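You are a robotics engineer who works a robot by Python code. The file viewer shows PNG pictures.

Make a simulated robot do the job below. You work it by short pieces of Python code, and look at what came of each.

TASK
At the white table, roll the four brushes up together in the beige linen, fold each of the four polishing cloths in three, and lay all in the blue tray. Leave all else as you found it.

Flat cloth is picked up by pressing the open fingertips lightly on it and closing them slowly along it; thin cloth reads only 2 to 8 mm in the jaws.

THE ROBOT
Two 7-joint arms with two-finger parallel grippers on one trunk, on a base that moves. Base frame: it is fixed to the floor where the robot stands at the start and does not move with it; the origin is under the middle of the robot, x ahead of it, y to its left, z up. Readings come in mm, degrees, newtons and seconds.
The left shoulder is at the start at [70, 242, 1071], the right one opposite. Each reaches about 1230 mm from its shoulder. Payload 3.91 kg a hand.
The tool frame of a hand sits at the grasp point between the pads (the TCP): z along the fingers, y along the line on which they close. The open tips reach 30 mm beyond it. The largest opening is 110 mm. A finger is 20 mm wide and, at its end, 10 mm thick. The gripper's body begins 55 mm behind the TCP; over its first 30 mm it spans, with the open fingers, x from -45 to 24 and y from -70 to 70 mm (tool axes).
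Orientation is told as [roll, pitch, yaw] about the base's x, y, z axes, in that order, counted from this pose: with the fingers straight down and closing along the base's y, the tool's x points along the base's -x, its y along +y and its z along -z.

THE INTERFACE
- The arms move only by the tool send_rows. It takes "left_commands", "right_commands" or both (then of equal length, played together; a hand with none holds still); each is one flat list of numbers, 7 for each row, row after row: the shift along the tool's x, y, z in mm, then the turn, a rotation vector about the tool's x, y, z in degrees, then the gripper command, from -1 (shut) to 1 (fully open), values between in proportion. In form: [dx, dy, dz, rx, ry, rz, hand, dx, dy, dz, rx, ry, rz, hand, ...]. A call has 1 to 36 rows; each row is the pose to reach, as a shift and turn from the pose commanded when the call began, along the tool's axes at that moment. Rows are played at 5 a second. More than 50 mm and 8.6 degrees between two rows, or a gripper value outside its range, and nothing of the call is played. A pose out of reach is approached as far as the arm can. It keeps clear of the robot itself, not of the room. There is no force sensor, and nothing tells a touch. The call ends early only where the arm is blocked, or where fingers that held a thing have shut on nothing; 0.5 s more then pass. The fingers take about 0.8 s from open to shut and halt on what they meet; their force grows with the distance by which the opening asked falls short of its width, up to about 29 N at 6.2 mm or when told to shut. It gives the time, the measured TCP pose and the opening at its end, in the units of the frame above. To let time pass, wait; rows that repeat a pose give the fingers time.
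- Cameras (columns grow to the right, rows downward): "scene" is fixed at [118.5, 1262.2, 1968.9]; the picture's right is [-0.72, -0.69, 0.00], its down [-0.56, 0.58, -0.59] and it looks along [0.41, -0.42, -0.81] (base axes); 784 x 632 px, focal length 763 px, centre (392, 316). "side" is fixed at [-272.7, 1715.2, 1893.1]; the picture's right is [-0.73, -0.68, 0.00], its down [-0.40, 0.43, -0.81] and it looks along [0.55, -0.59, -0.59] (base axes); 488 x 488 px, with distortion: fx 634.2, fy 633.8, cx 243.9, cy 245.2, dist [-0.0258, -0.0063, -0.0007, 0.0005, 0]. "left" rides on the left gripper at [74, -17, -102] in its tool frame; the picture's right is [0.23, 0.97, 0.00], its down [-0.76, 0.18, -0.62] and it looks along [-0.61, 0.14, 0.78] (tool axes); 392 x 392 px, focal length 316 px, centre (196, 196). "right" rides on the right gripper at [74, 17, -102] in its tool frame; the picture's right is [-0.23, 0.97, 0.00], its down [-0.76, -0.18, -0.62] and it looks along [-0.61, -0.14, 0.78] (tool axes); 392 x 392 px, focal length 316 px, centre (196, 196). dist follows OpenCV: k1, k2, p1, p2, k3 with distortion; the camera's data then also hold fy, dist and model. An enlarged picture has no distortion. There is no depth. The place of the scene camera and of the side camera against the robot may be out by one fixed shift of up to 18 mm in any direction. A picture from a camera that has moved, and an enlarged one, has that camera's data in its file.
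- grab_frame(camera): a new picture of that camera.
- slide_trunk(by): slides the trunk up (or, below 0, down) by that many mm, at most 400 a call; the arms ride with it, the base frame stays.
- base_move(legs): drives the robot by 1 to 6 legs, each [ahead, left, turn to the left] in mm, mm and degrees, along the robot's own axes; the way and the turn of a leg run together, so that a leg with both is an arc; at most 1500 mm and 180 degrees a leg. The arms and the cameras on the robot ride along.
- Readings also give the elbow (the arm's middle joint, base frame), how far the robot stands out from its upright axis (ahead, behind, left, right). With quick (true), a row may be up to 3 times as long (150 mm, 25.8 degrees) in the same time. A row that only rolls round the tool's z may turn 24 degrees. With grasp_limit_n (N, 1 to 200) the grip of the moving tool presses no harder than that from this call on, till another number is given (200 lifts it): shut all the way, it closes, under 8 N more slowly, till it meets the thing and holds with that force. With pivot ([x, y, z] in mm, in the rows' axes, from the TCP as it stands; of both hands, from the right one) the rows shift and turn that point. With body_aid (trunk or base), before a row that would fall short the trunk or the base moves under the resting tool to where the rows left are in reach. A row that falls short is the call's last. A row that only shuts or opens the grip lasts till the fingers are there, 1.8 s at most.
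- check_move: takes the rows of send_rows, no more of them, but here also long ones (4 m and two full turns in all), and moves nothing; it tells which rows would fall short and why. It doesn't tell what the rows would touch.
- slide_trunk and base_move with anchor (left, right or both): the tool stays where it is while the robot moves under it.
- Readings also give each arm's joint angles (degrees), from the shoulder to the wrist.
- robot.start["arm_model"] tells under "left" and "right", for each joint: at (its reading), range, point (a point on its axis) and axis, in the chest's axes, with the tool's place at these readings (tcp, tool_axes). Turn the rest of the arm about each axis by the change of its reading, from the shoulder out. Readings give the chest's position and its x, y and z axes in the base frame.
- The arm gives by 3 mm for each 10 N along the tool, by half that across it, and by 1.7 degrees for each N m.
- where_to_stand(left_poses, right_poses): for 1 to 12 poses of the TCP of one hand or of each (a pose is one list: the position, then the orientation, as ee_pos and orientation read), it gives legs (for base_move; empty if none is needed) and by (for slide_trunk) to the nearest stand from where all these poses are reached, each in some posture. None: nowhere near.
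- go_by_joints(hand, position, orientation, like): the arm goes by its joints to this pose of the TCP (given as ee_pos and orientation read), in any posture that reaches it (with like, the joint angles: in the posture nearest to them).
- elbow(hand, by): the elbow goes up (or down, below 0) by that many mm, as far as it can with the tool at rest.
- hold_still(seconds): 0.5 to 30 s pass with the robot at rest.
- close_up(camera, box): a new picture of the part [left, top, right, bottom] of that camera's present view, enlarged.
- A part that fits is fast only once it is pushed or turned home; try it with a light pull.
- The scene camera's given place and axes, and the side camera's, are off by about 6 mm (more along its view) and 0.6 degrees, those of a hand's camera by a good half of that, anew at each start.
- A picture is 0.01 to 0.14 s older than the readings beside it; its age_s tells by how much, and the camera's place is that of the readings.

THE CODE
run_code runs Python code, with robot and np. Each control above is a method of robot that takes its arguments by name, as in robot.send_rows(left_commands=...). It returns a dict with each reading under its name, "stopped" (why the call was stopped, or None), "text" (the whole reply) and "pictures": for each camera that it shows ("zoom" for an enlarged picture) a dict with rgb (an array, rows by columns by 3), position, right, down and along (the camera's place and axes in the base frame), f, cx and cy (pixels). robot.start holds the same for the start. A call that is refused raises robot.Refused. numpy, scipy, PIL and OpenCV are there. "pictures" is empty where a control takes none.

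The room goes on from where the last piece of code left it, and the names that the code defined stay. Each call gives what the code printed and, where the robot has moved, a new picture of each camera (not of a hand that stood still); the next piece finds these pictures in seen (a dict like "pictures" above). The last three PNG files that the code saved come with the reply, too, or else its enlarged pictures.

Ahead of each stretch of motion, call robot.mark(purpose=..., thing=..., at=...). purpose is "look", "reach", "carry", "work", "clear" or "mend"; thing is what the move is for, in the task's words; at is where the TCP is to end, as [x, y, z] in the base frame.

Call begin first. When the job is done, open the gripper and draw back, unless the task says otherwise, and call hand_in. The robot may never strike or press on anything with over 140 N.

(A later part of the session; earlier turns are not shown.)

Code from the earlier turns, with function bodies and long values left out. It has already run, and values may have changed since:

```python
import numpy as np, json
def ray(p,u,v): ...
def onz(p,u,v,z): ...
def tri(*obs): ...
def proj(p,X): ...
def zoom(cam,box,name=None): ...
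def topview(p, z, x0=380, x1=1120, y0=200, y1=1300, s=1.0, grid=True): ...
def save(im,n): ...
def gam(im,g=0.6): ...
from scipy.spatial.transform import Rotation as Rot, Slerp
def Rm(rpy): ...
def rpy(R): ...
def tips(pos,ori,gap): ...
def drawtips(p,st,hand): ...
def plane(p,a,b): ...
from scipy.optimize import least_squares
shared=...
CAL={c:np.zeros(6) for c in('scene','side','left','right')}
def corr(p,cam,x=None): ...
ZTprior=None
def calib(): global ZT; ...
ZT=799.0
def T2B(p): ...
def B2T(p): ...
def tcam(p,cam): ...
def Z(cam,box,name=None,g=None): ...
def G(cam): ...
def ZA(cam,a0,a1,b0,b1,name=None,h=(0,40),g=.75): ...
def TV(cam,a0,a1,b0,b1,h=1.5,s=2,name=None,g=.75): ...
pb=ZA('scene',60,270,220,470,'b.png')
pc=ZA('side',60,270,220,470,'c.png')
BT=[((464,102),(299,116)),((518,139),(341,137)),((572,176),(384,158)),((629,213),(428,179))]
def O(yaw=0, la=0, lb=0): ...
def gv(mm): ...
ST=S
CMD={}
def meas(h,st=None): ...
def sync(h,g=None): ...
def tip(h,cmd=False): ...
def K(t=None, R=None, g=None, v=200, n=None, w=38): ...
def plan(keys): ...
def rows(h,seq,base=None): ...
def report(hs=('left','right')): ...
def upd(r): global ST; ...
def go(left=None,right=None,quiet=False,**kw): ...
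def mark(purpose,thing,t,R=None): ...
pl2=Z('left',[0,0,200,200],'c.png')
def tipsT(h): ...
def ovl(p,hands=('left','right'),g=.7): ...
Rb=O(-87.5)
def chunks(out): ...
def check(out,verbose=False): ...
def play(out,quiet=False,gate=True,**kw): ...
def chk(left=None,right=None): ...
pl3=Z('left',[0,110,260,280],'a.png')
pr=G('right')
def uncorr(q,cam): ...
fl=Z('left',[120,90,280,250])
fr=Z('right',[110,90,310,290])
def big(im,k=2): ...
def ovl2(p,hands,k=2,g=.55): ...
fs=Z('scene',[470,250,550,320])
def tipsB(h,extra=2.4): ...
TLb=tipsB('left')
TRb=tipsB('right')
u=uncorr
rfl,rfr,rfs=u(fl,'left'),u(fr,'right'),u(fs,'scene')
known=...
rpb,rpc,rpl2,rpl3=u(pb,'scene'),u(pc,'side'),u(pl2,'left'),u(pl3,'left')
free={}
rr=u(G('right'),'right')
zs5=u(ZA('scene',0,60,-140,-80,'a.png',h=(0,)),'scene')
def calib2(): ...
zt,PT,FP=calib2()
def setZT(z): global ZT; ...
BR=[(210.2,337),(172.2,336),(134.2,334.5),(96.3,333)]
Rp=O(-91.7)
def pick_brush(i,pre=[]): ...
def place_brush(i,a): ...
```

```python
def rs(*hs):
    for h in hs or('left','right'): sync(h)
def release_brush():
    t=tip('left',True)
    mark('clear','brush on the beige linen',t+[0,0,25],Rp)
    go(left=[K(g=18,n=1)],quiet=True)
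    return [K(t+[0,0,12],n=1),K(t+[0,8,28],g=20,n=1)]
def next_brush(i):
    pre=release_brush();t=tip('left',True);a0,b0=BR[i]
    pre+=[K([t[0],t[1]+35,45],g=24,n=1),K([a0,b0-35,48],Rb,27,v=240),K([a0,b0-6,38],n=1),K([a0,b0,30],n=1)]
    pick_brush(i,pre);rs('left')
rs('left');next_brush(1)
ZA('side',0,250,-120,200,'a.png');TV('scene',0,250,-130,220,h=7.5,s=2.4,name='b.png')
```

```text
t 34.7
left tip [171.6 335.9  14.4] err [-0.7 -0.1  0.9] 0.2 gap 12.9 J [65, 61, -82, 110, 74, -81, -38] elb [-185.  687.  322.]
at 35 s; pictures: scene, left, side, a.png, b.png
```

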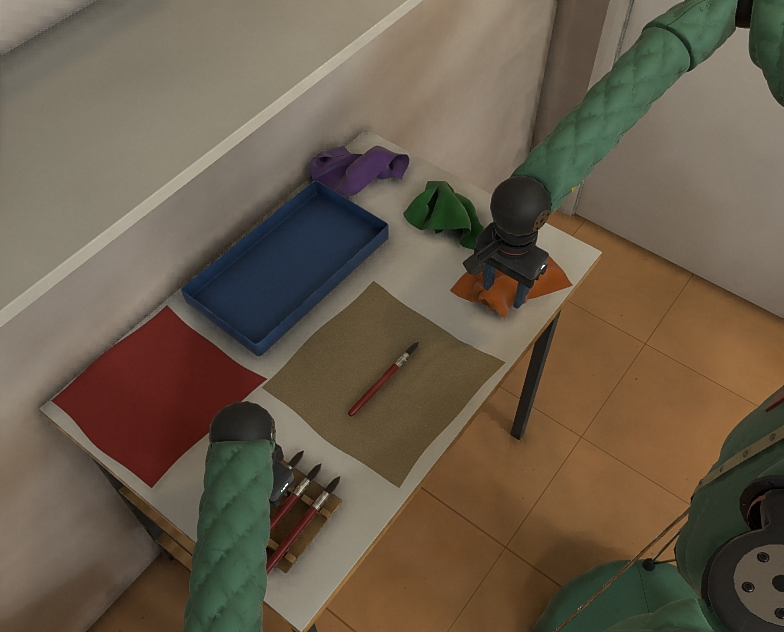

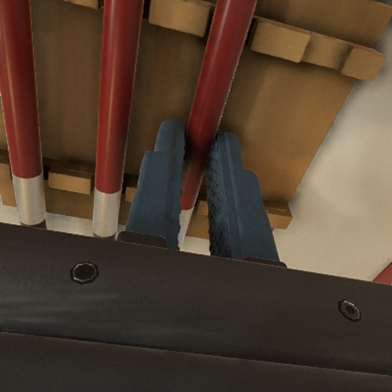

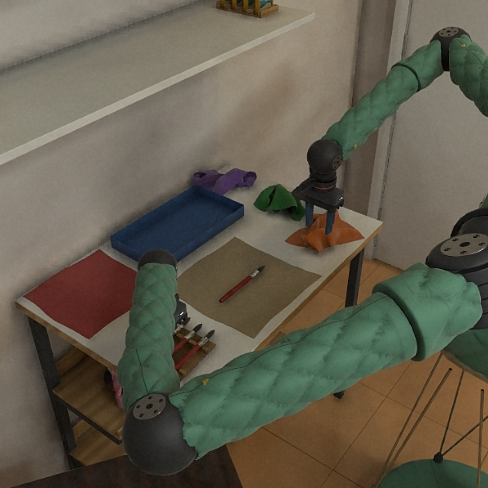

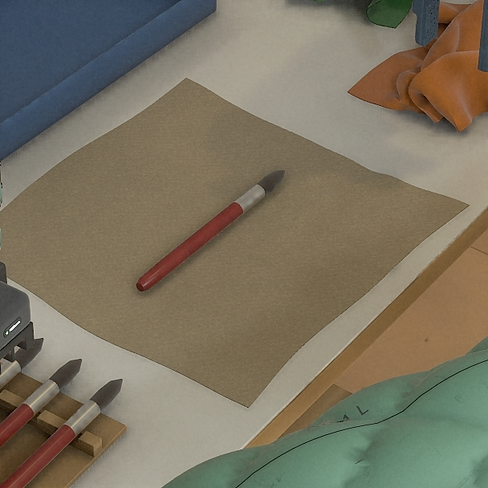

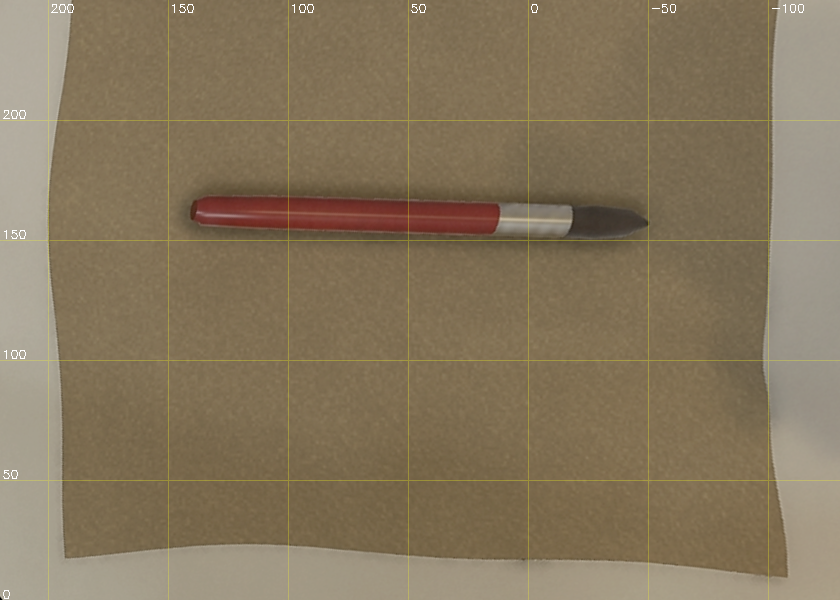

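```python
def place_brush(i,a):
    mark('carry','brush %d onto the beige linen'%(i+1),[a,44,2],Rp)
    a0,b0=BR[i]
    go(left=[K([a0,b0,30],n=1),K([a0+(a-a0)*.06,b0-20,48],n=1),K([a+(a0-a)*.1,75,45],Rp,v=240),K([a,50,32],n=1),K([a,44,17],n=1),K([a,44,7],n=1),K([a,44,3.4],n=1)])
assert 8<ST['left_finger_gap']<15
place_brush(1,133);rs('left');next_brush(2)
assert 8<ST['left_finger_gap']<15
TV('scene',0,250,-130,220,h=7.5,s=2.4,name='a.png')
place_brush(2,106.5);rs('left');next_brush(3)
TV('scene',0,250,-130,220,h=7.5,s=2.4,name='b.png')
```

```text
t 38.1
left tip [133.5  44.3   2.7] err [ 0.6  0.3 -0.7] 0.3 gap 12.9 J [66, 36, -85, 112, 68, -88, -16] elb [-33. 519. 256.]
t 43.3
left tip [134.6 335.6  14. ] err [0.4 1.1 0.5] 0.3 gap 12.9 J [65, 64, -82, 115, 73, -81, -36] elb [-206.  699.  328.]
t 46.1
left tip [107.6  41.8   3. ] err [ 1.1 -2.1 -0.4] 0.3 gap 12.9 J [65, 37, -85, 115, 67, -89, -14] elb [-39. 525. 252.]
t 51.3
left tip [ 96.  334.6  14.7] err [-0.3  1.4  1.2] 0.3 gap 12.9 J [63, 66, -82, 120, 72, -81, -33] elb [-227.  710.  332.]
at 51 s; pictures: scene, left, side, a.png, b.png
```

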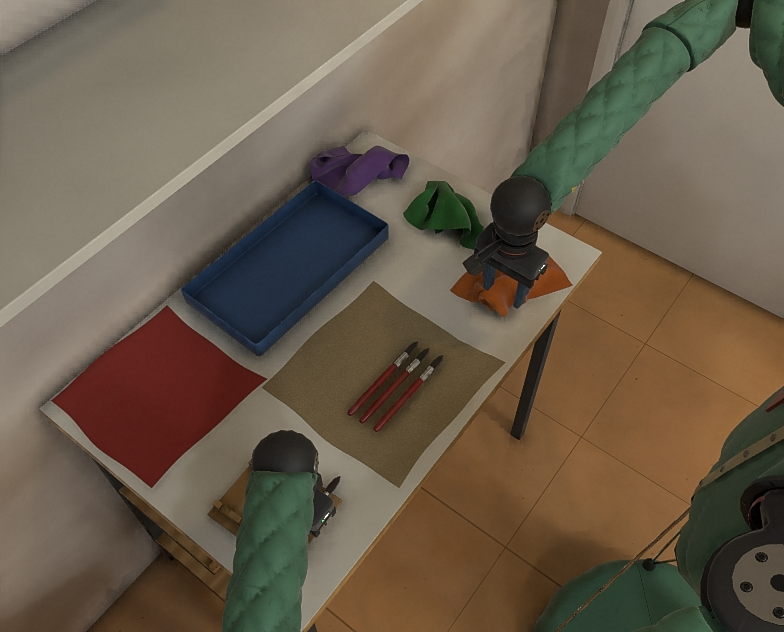

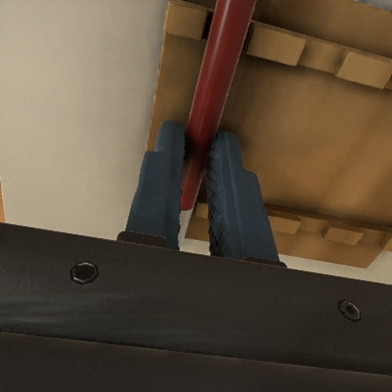

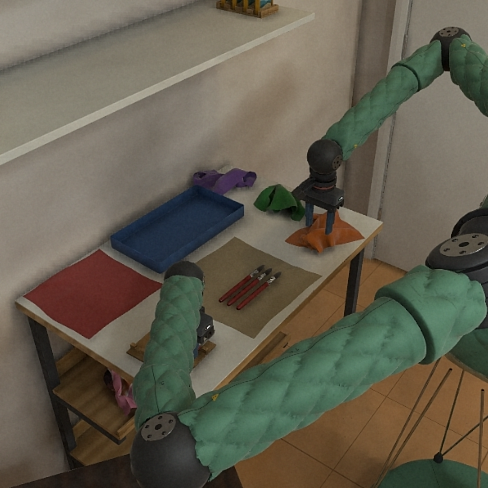

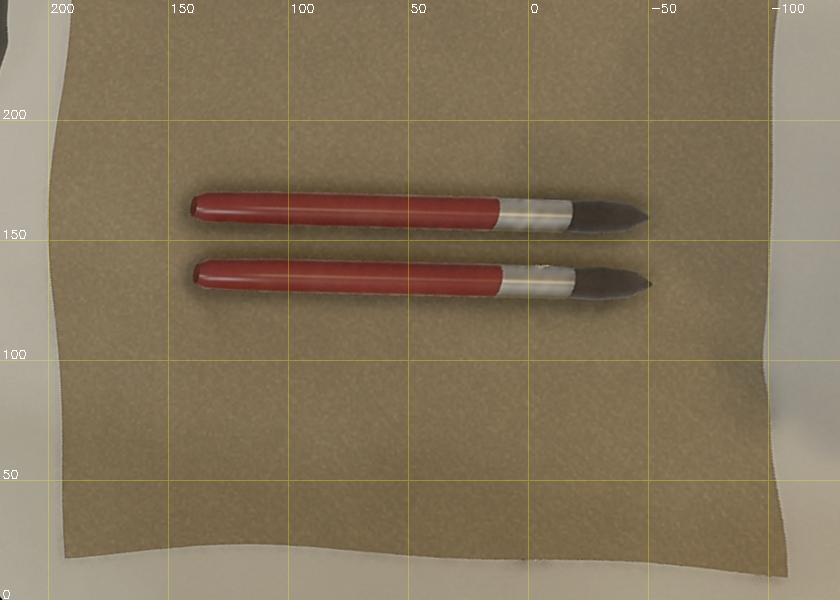

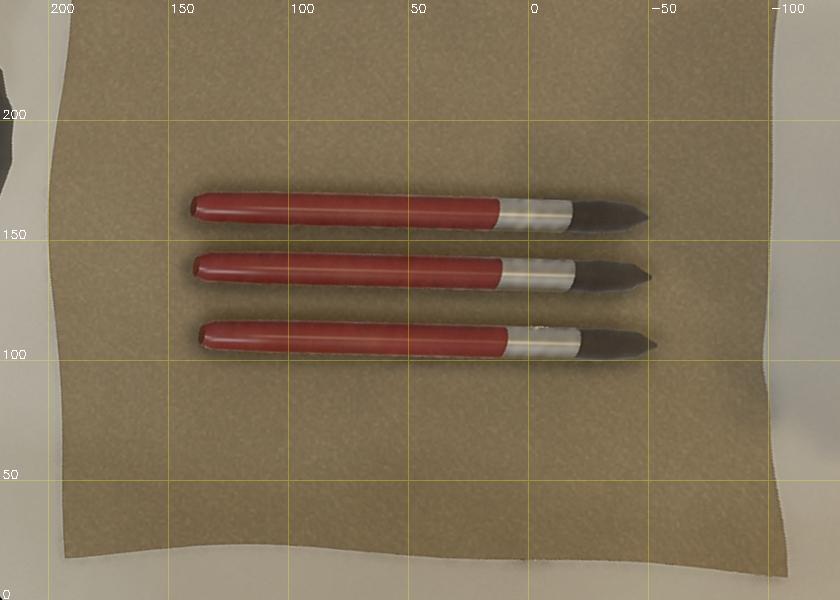

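```python
assert 8<ST['left_finger_gap']<15
place_brush(3,80);rs('left')
pre=release_brush()
mark('work','four brushes, gathered on the linen',[121.5,50,4],Rp)
go(left=[pre[0],K([86,46,26],g=45,n=1),K([104,48,30],g=80,n=1),K([121.5,50,26],g=110,n=1),K([121.5,50,22],n=1)])
rs('left')
p=G('left');save(big(ovl(p,['left'])),'a.png')
TV('left',40,200,-60,160,h=7.5,s=3,name='b.png')
```

```text
t 53.9
left tip [80.1 42.9  4.7] err [ 0.  -1.1  1.3] 0.1 gap 12.9 J [64, 38, -86, 119, 66, -89, -11] elb [-45. 530. 248.]
t 56.4
left tip [121.7  49.8  21.2] err [ 0.3 -0.2 -0.8] 0.2 gap 110.0 J [67, 37, -84, 115, 69, -89, -15] elb [-36. 528. 264.]
at 56 s; pictures: scene, left, side, a.png, b.png
```

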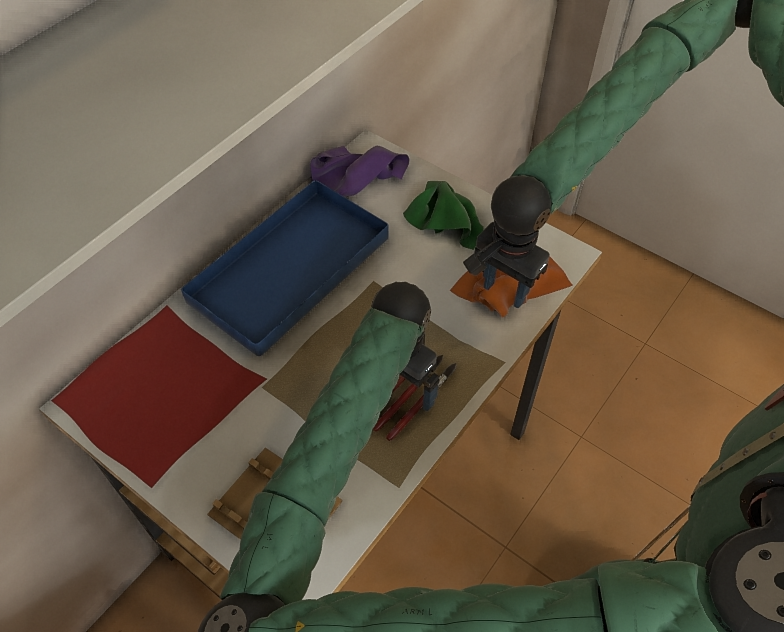

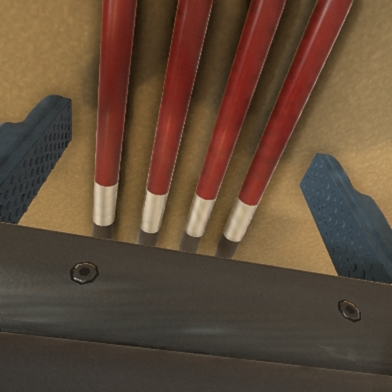

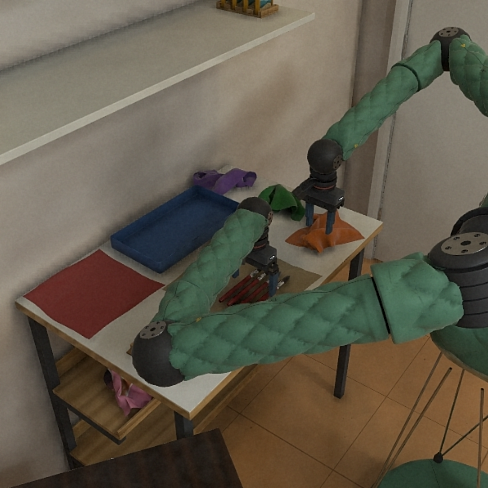

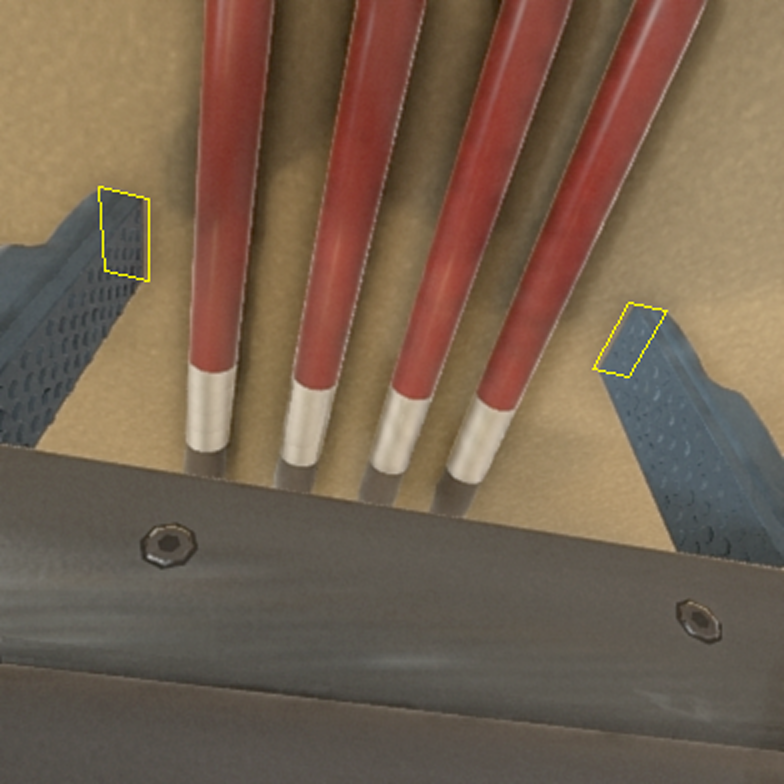

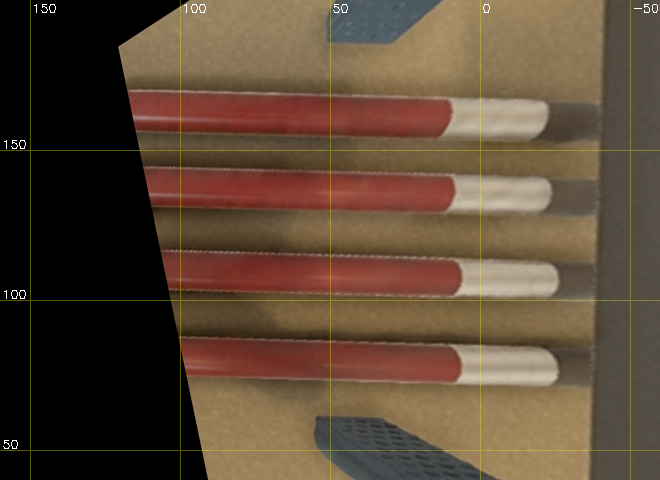

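```python
go(left=[K([121,52,10],n=1),K([121,52,5],n=1),K([120.5,52,5],g=98,n=1),K([119.5,52,5],g=55,n=8),K(n=1)],grasp_limit_n=8)
TV('left',40,200,-60,160,h=7.5,s=3,name='b.png')
ZA('scene',0,250,-120,200,'a.png')
```

```text
t 61.5
left tip [120.   52.2   4.5] err [ 0.5  0.  -0.5] 0.2 gap 56.3 J [66, 37, -85, 114, 68, -89, -15] elb [-40. 529. 256.]
at 62 s; pictures: scene, left, side, b.png, a.png
```

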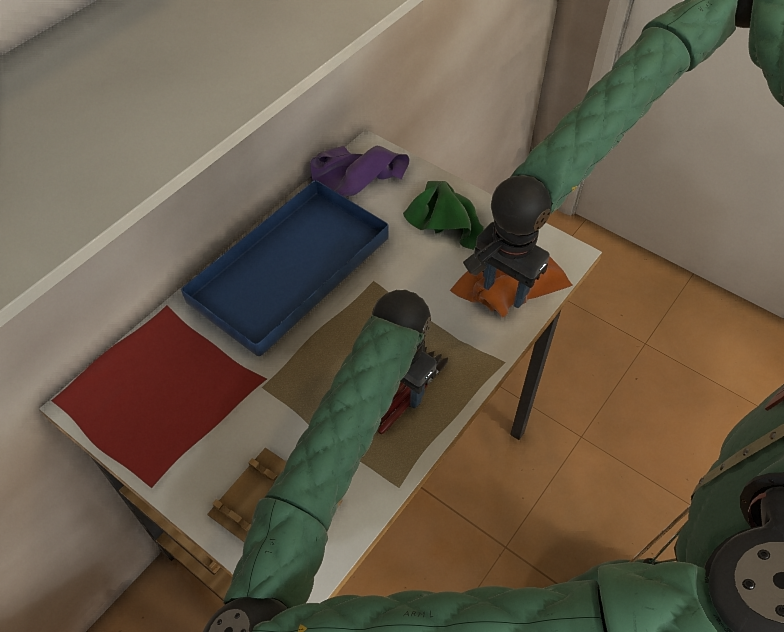

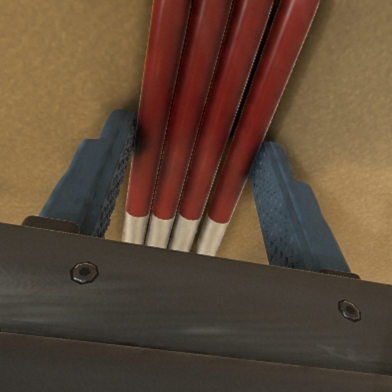

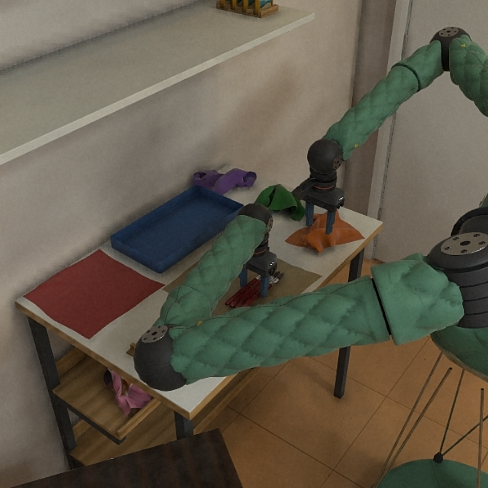

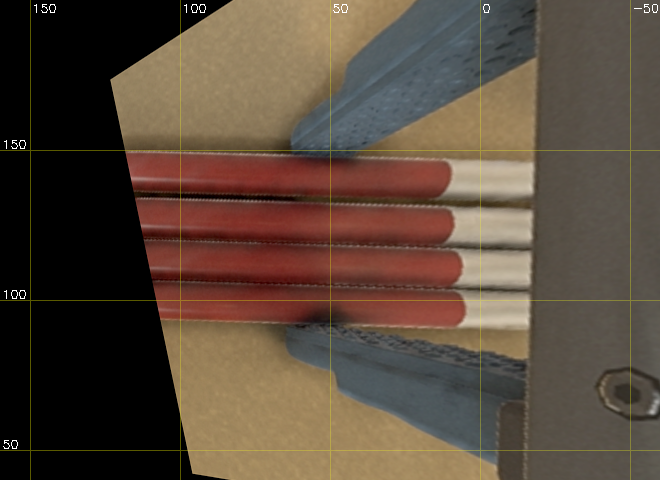

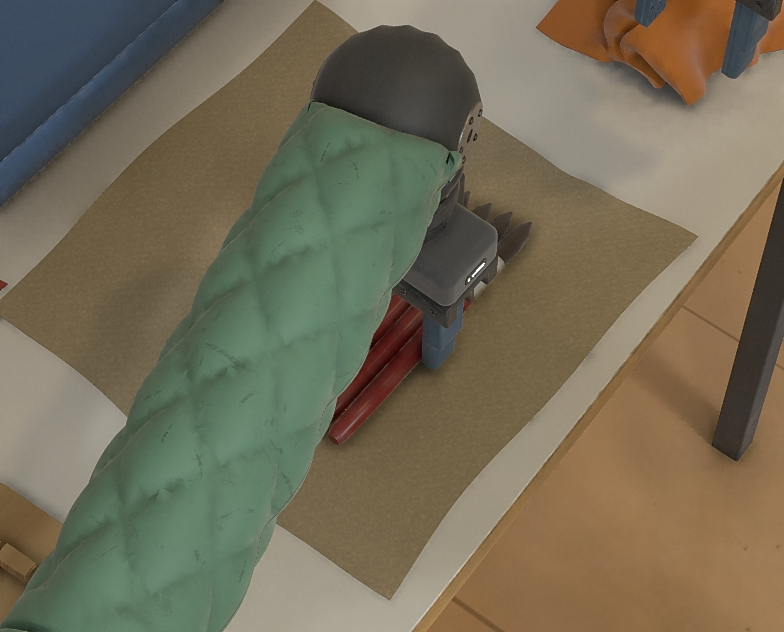

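```python
rs()
PL=np.array([24+2+16,128.]);PR=np.array([17.6+2+16,-40.])
mark('reach','near edge of the beige linen',[*PL,0],Rp)
L=[K(g=64,n=1),K([119,54,22],n=1),K([100,72,34],g=55,n=1),K([55,118,30],g=32,n=3),K([*PL,14],n=1),K([*PL,7],n=1)]
Rr=[K([58,-150,105],n=1),K([54,-130,92],n=1),K([48,-105,72],g=45),K([38,-50,30],g=32),K([*PR,14],Rp),K([*PR,7])]
go(left=L,right=Rr,grasp_limit_n=200)
rs()
go(left=[K([*PL,2],n=1),K([*PL,-1],n=1),K(n=1)],right=[K([*PR,2]),K([*PR,-1]),K()])
save(big(ovl(G('left'))),'a.png');save(big(ovl(G('right'))),'b.png')
```

```text
t 64.3
left tip [ 41.8 127.4   6.2] err [-0.4 -0.3 -0.8] 0.6 gap 32.2 J [63, 48, -86, 126, 66, -87, -14] elb [-105.  607.  268.]
right tip [ 36.  -38.1   7.3] err [0.2 1.9 0.3] 0.4 gap 31.9 J [91, 30, -116, 123, -105, 68, 7] elb [  29. -500.  428.]
t 65.0
left tip [ 42.1 127.7   0.8] err [ 0.  -0.3  1.8] 0.1 gap 32.2 J [63, 48, -86, 126, 66, -87, -14] elb [-106.  608.  262.]
right tip [ 35.3 -39.8   0.9] err [-0.2  0.2  1.9] 0.1 gap 31.9 J [91, 30, -117, 123, -105, 67, 7] elb [  29. -499.  428.]
at 65 s; pictures: scene, right, left, side, a.png, b.png
```

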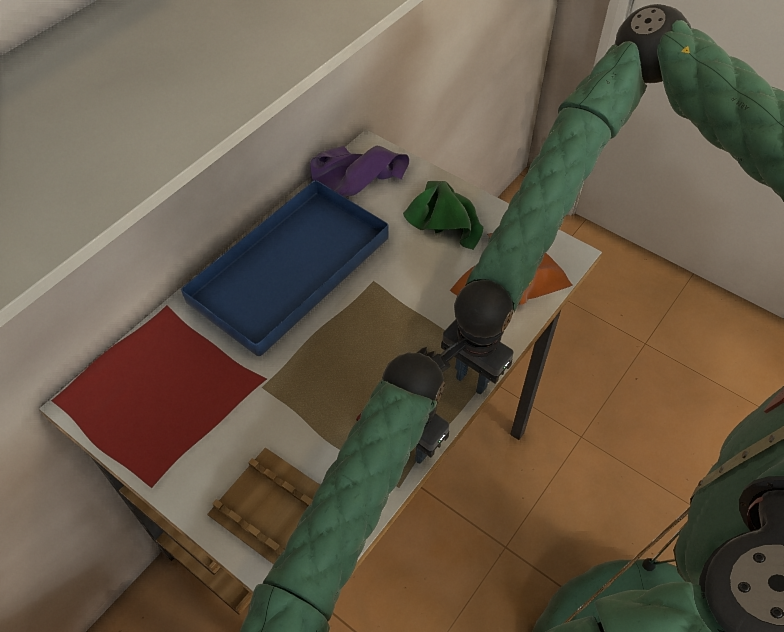

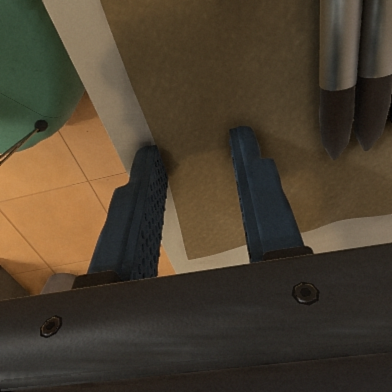

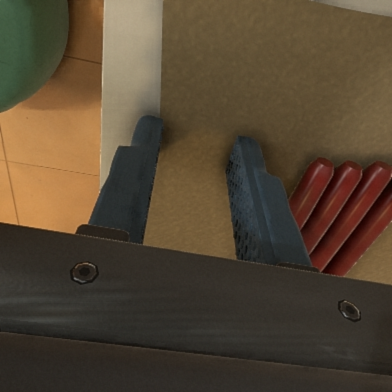

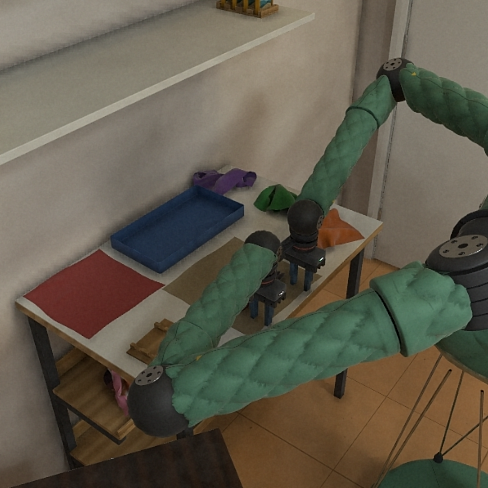

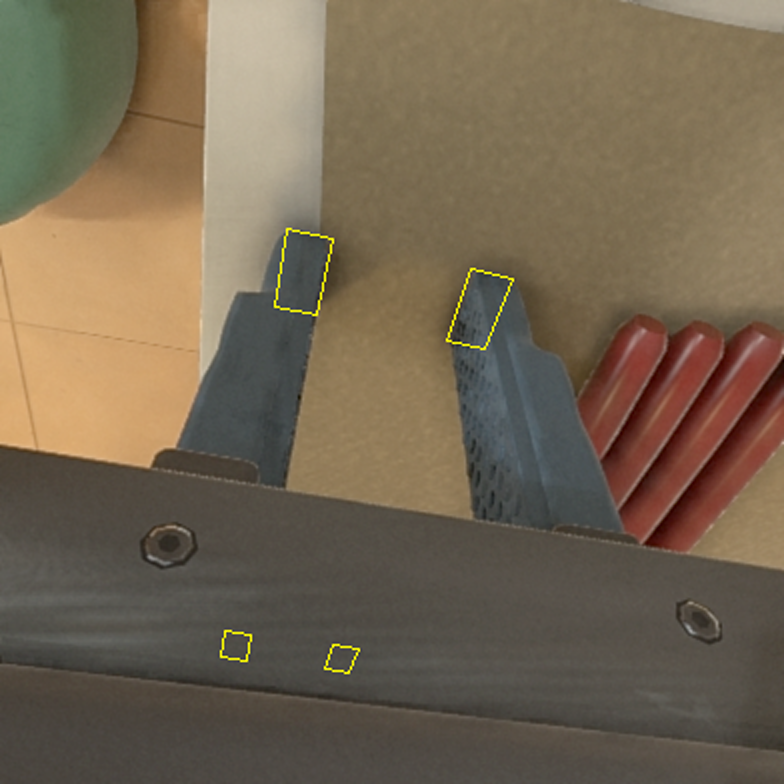

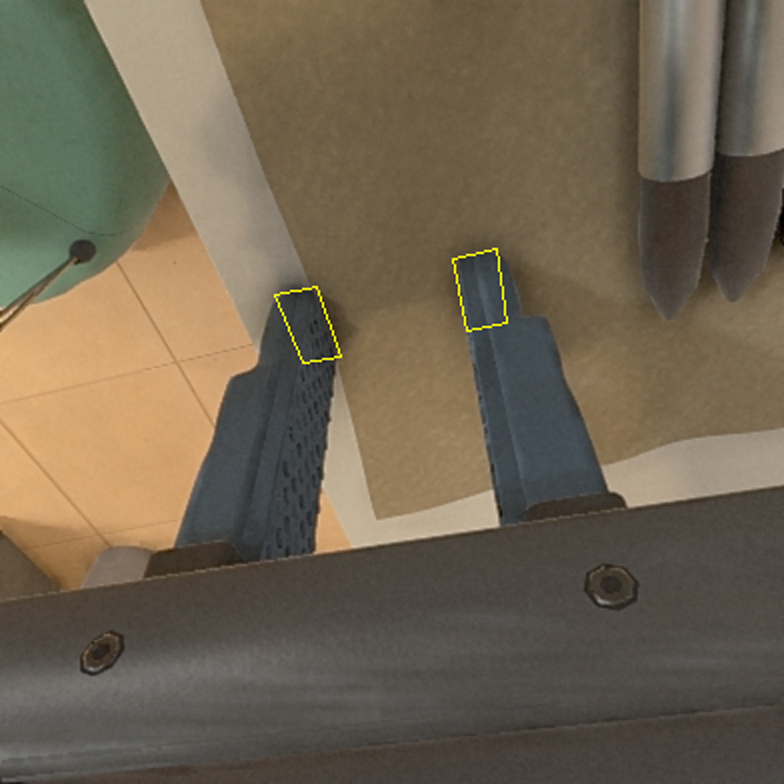

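```python
go(left=[K(g=16,n=4),K(g=0,n=2),K(n=2)],right=[K(g=16),K(g=0),K()])
Z('left',[80,40,300,260],'a.png',.6);Z('right',[90,50,310,270],'b.png',.6);ZA('scene',0,200,-120,200,'c.png')
```

```text
t 72.9
left tip [ 42.3 128.2   0.8] err [0.2 0.1 1.8] 0.4 gap 2.0 J [63, 48, -86, 126, 65, -87, -14] elb [-105.  607.  262.]
right tip [ 35.5 -39.9   0.9] err [-0.   0.1  1.9] 0.2 gap 2.0 J [91, 30, -117, 123, -105, 67, 7] elb [  29. -499.  428.]
at 74 s; pictures: scene, right, left, side, a.png, b.png, c.png
```

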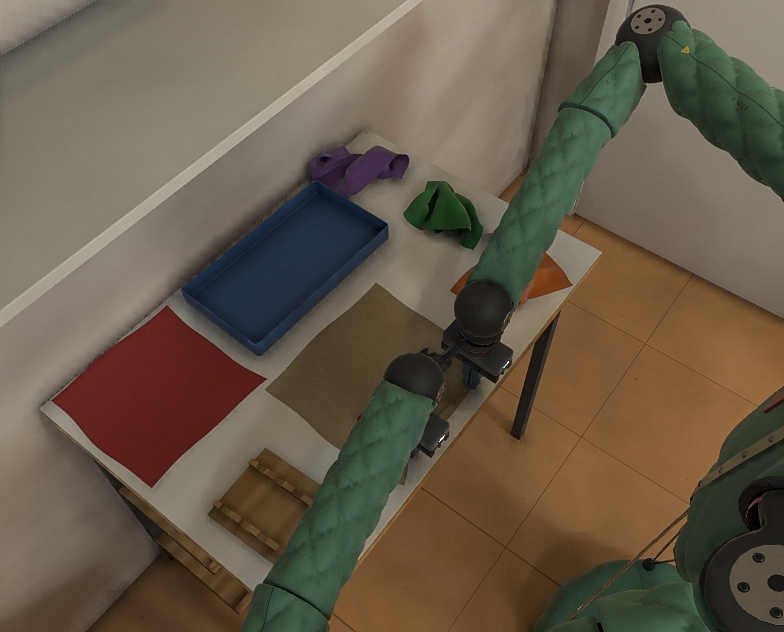

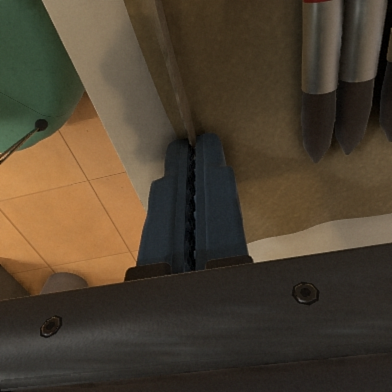

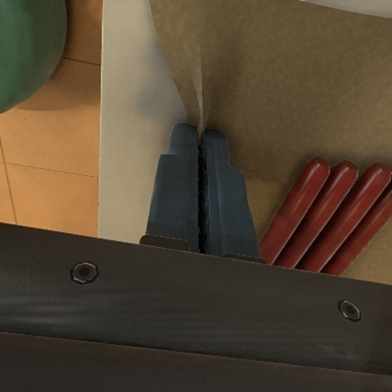

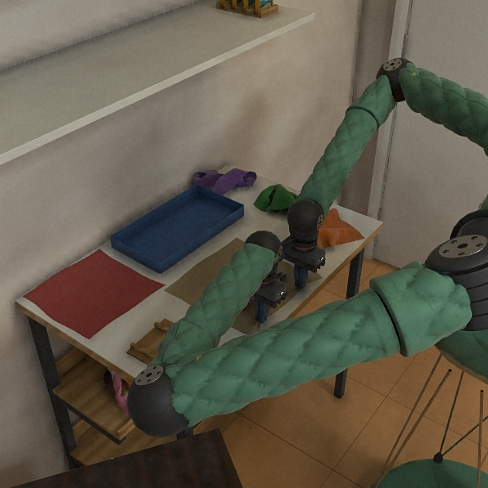

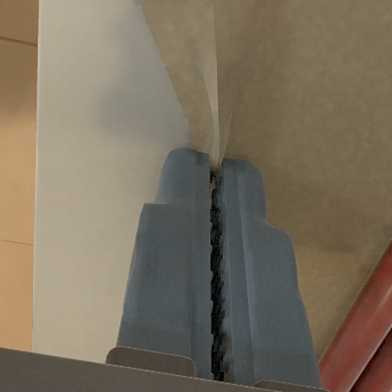

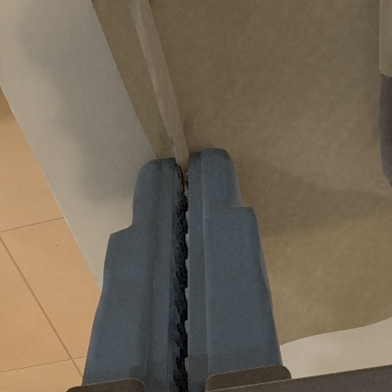

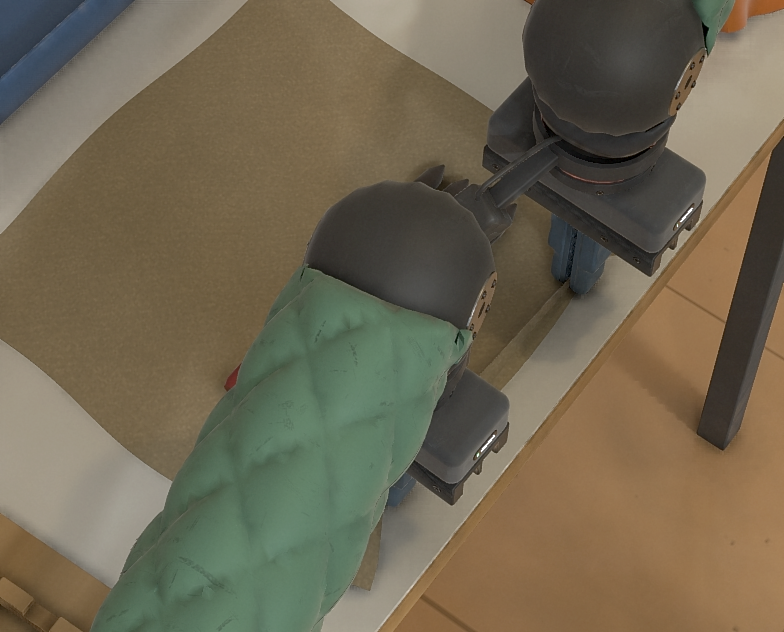

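```python
RL=Rot.from_euler('z',-1.7,degrees=True).as_matrix()   # linen frame, about the brushes' middle
def LP(a,b,h): return RL@np.array([a,b-44,h])+[0,44,0]
def LO(la=0,lb=0,yaw=-90): return RL@O(yaw,la,lb)
arc=[(40,8,0),(44,20,3),(53,33,8),(67,43,14),(85,47,20),(103,44,25),(117,36,29),(128,28,32),(138,25,34),(148,23,35)]
mark('work','beige linen, edge over the brushes',LP(148,128,23),LO(35))
L=[K(LP(a,128,h),LO(la),n=1 if i<7 else 2) for i,(a,h,la) in enumerate(arc)]
Rr=[K(LP(a-2,-40,h),LO(la)) for a,h,la in arc]
go(left=L,right=Rr)
save(big(gam(G('left')['rgb'],.6)),'a.png');save(big(gam(G('right')['rgb'],.6)),'b.png');ZA('scene',50,220,-120,200,'c.png')
```

```text
t 76.7
left tip [150.6 123.8  23.4] err [0.2 0.  0.4] 0.3 gap 2.0 J [70, 36, -87, 94, 102, -102, -32] elb [-22. 521. 288.]
right tip [143.1 -43.9  22.2] err [-0.3  0.4 -0.9] 0.3 gap 2.0 J [86, 26, -109, 92, -63, 84, -29] elb [  44. -463.  390.]
at 77 s; pictures: scene, right, left, side, a.png, b.png, c.png
```

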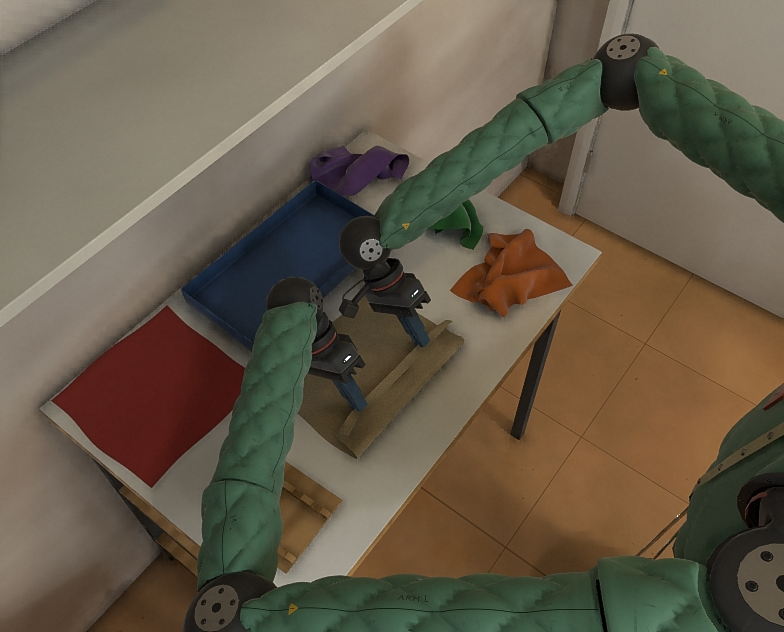

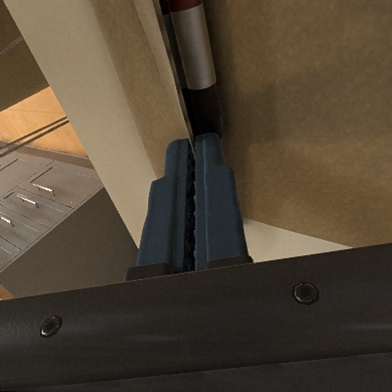

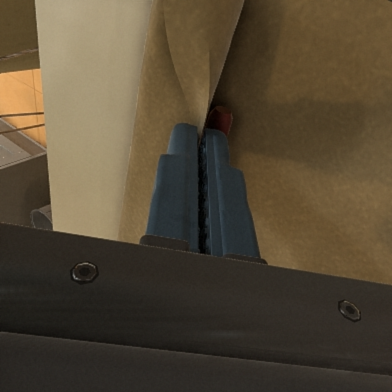

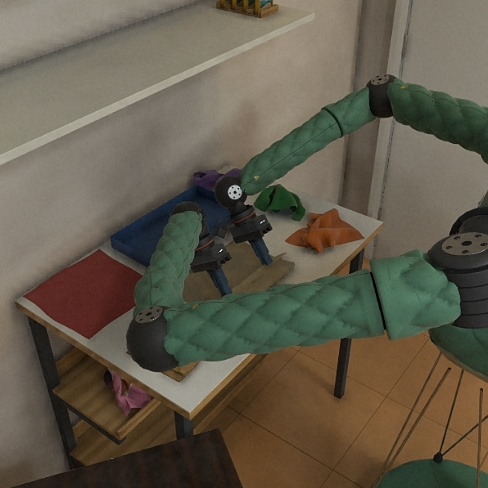

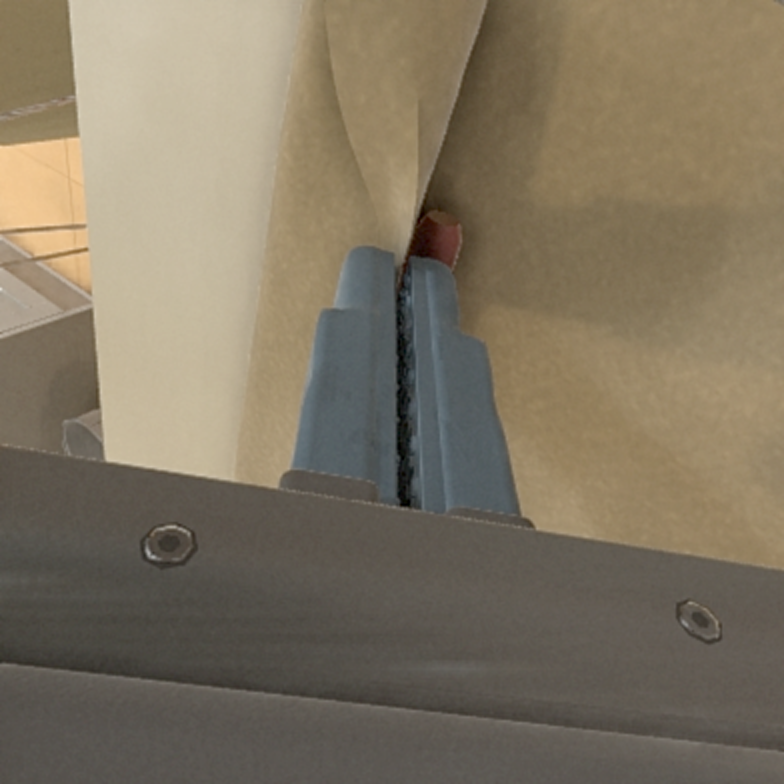

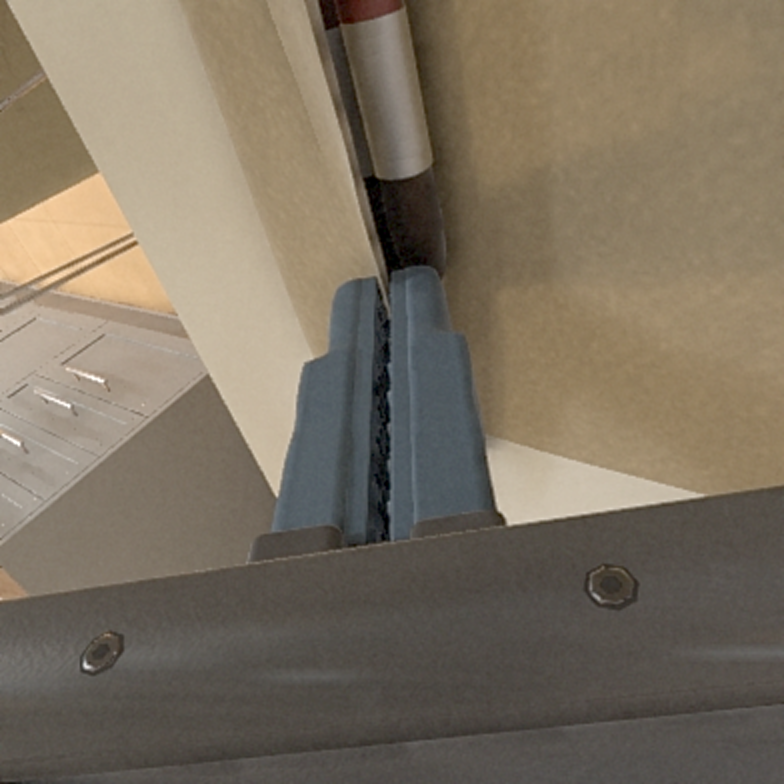

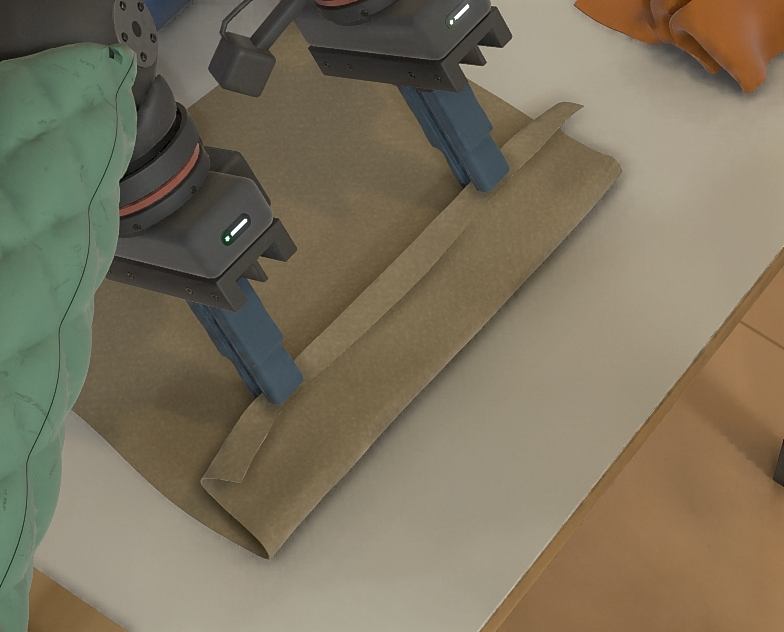

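```python
pL=G('left');pR=G('right')
def inL(X): return (RL.T@(np.array(X)-[0,44,0])+[0,44,0]).round(1)
print('front brush end',inL(onz(pL,220,108,7.5)),'ferrule',inL(onz(pR,201,86,8)),inL(onz(pR,186,6,8)))
p=ZA('scene',50,220,-120,200)
print('rear fold',inL(onz(p,269,557,3)),inL(onz(p,621,168,4)),inL(onz(p,450,352,4)))
print('rear fold L',inL(onz(pL,150,10,8)),inL(onz(pL,119,230,8)),'R',inL(onz(pR,88,0,8)),inL(onz(pR,156,178,8)))
print('far',inL(onz(G('side'),237,238,1)))
Z('scene',[325,405,385,470],'a.png',.6);Z('scene',[415,305,475,365],'b.png',.6)
TV('scene',50,360,-160,240,s=2,name='c.png')
```

```text
front brush end [146.2 142.8   7.5] ferrule [146.2 -12.3   8. ] [147.6  19.2   8. ]
rear fold [ 99.7 194.7   3. ] [ 100.2 -102.5    4. ] [101.6  47.4   4. ]
rear fold L [ 96.8 170.9   8. ] [94.3 19.7  8. ] R [92. 28.  8.] [ 91.8 -76.    8. ]
far [ 306.1 -105.2    1. ]
at 77 s; pictures: a.png, b.png, c.png
```

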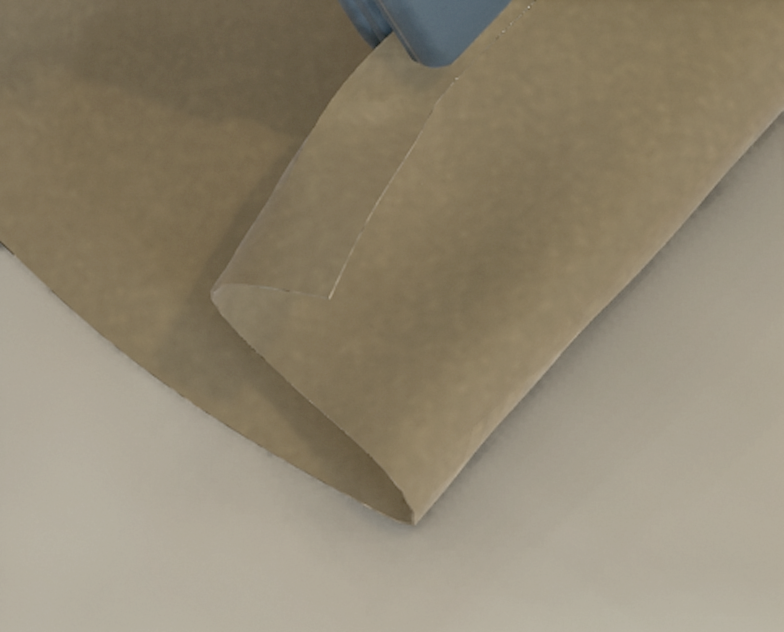

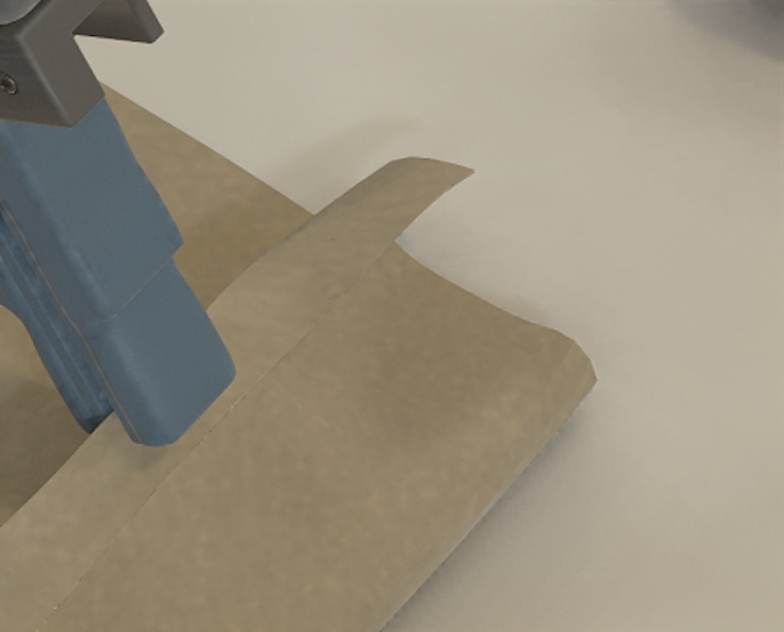

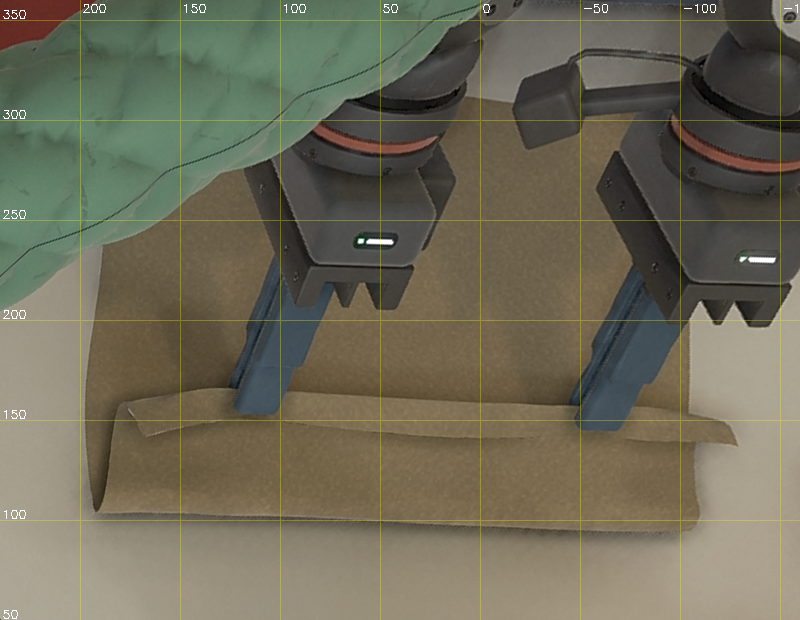

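```python
mark('work','beige linen, edge tucked before the brushes',LP(165,128,11),LO(45))
arc=[(156,22,39),(162,18,43),(165.5,11.5,45)]
go(left=[K(LP(a,128,h),LO(la),n=2) for a,h,la in arc],right=[K(LP(a-1,-40,h+.7),LO(la)) for a,h,la in arc])
p=ZA('scene',50,220,-120,200,'a.png')
save(big(gam(G('left')['rgb'],.6)),'b.png');save(big(gam(G('right')['rgb'],.6)),'c.png')
```

```text
t 79.1
left tip [168.3 123.6  11.5] err [ 0.4  0.3 -0. ] 0.5 gap 2.0 J [74, 32, -95, 85, 112, -104, -37] elb [  5. 489. 310.]
right tip [162.2 -44.7  11.9] err [ 0.4  0.2 -0.4] 0.3 gap 2.0 J [83, 23, -108, 82, -56, 92, -34] elb [  50. -437.  364.]
at 79 s; pictures: scene, right, left, side, a.png, b.png, c.png
```

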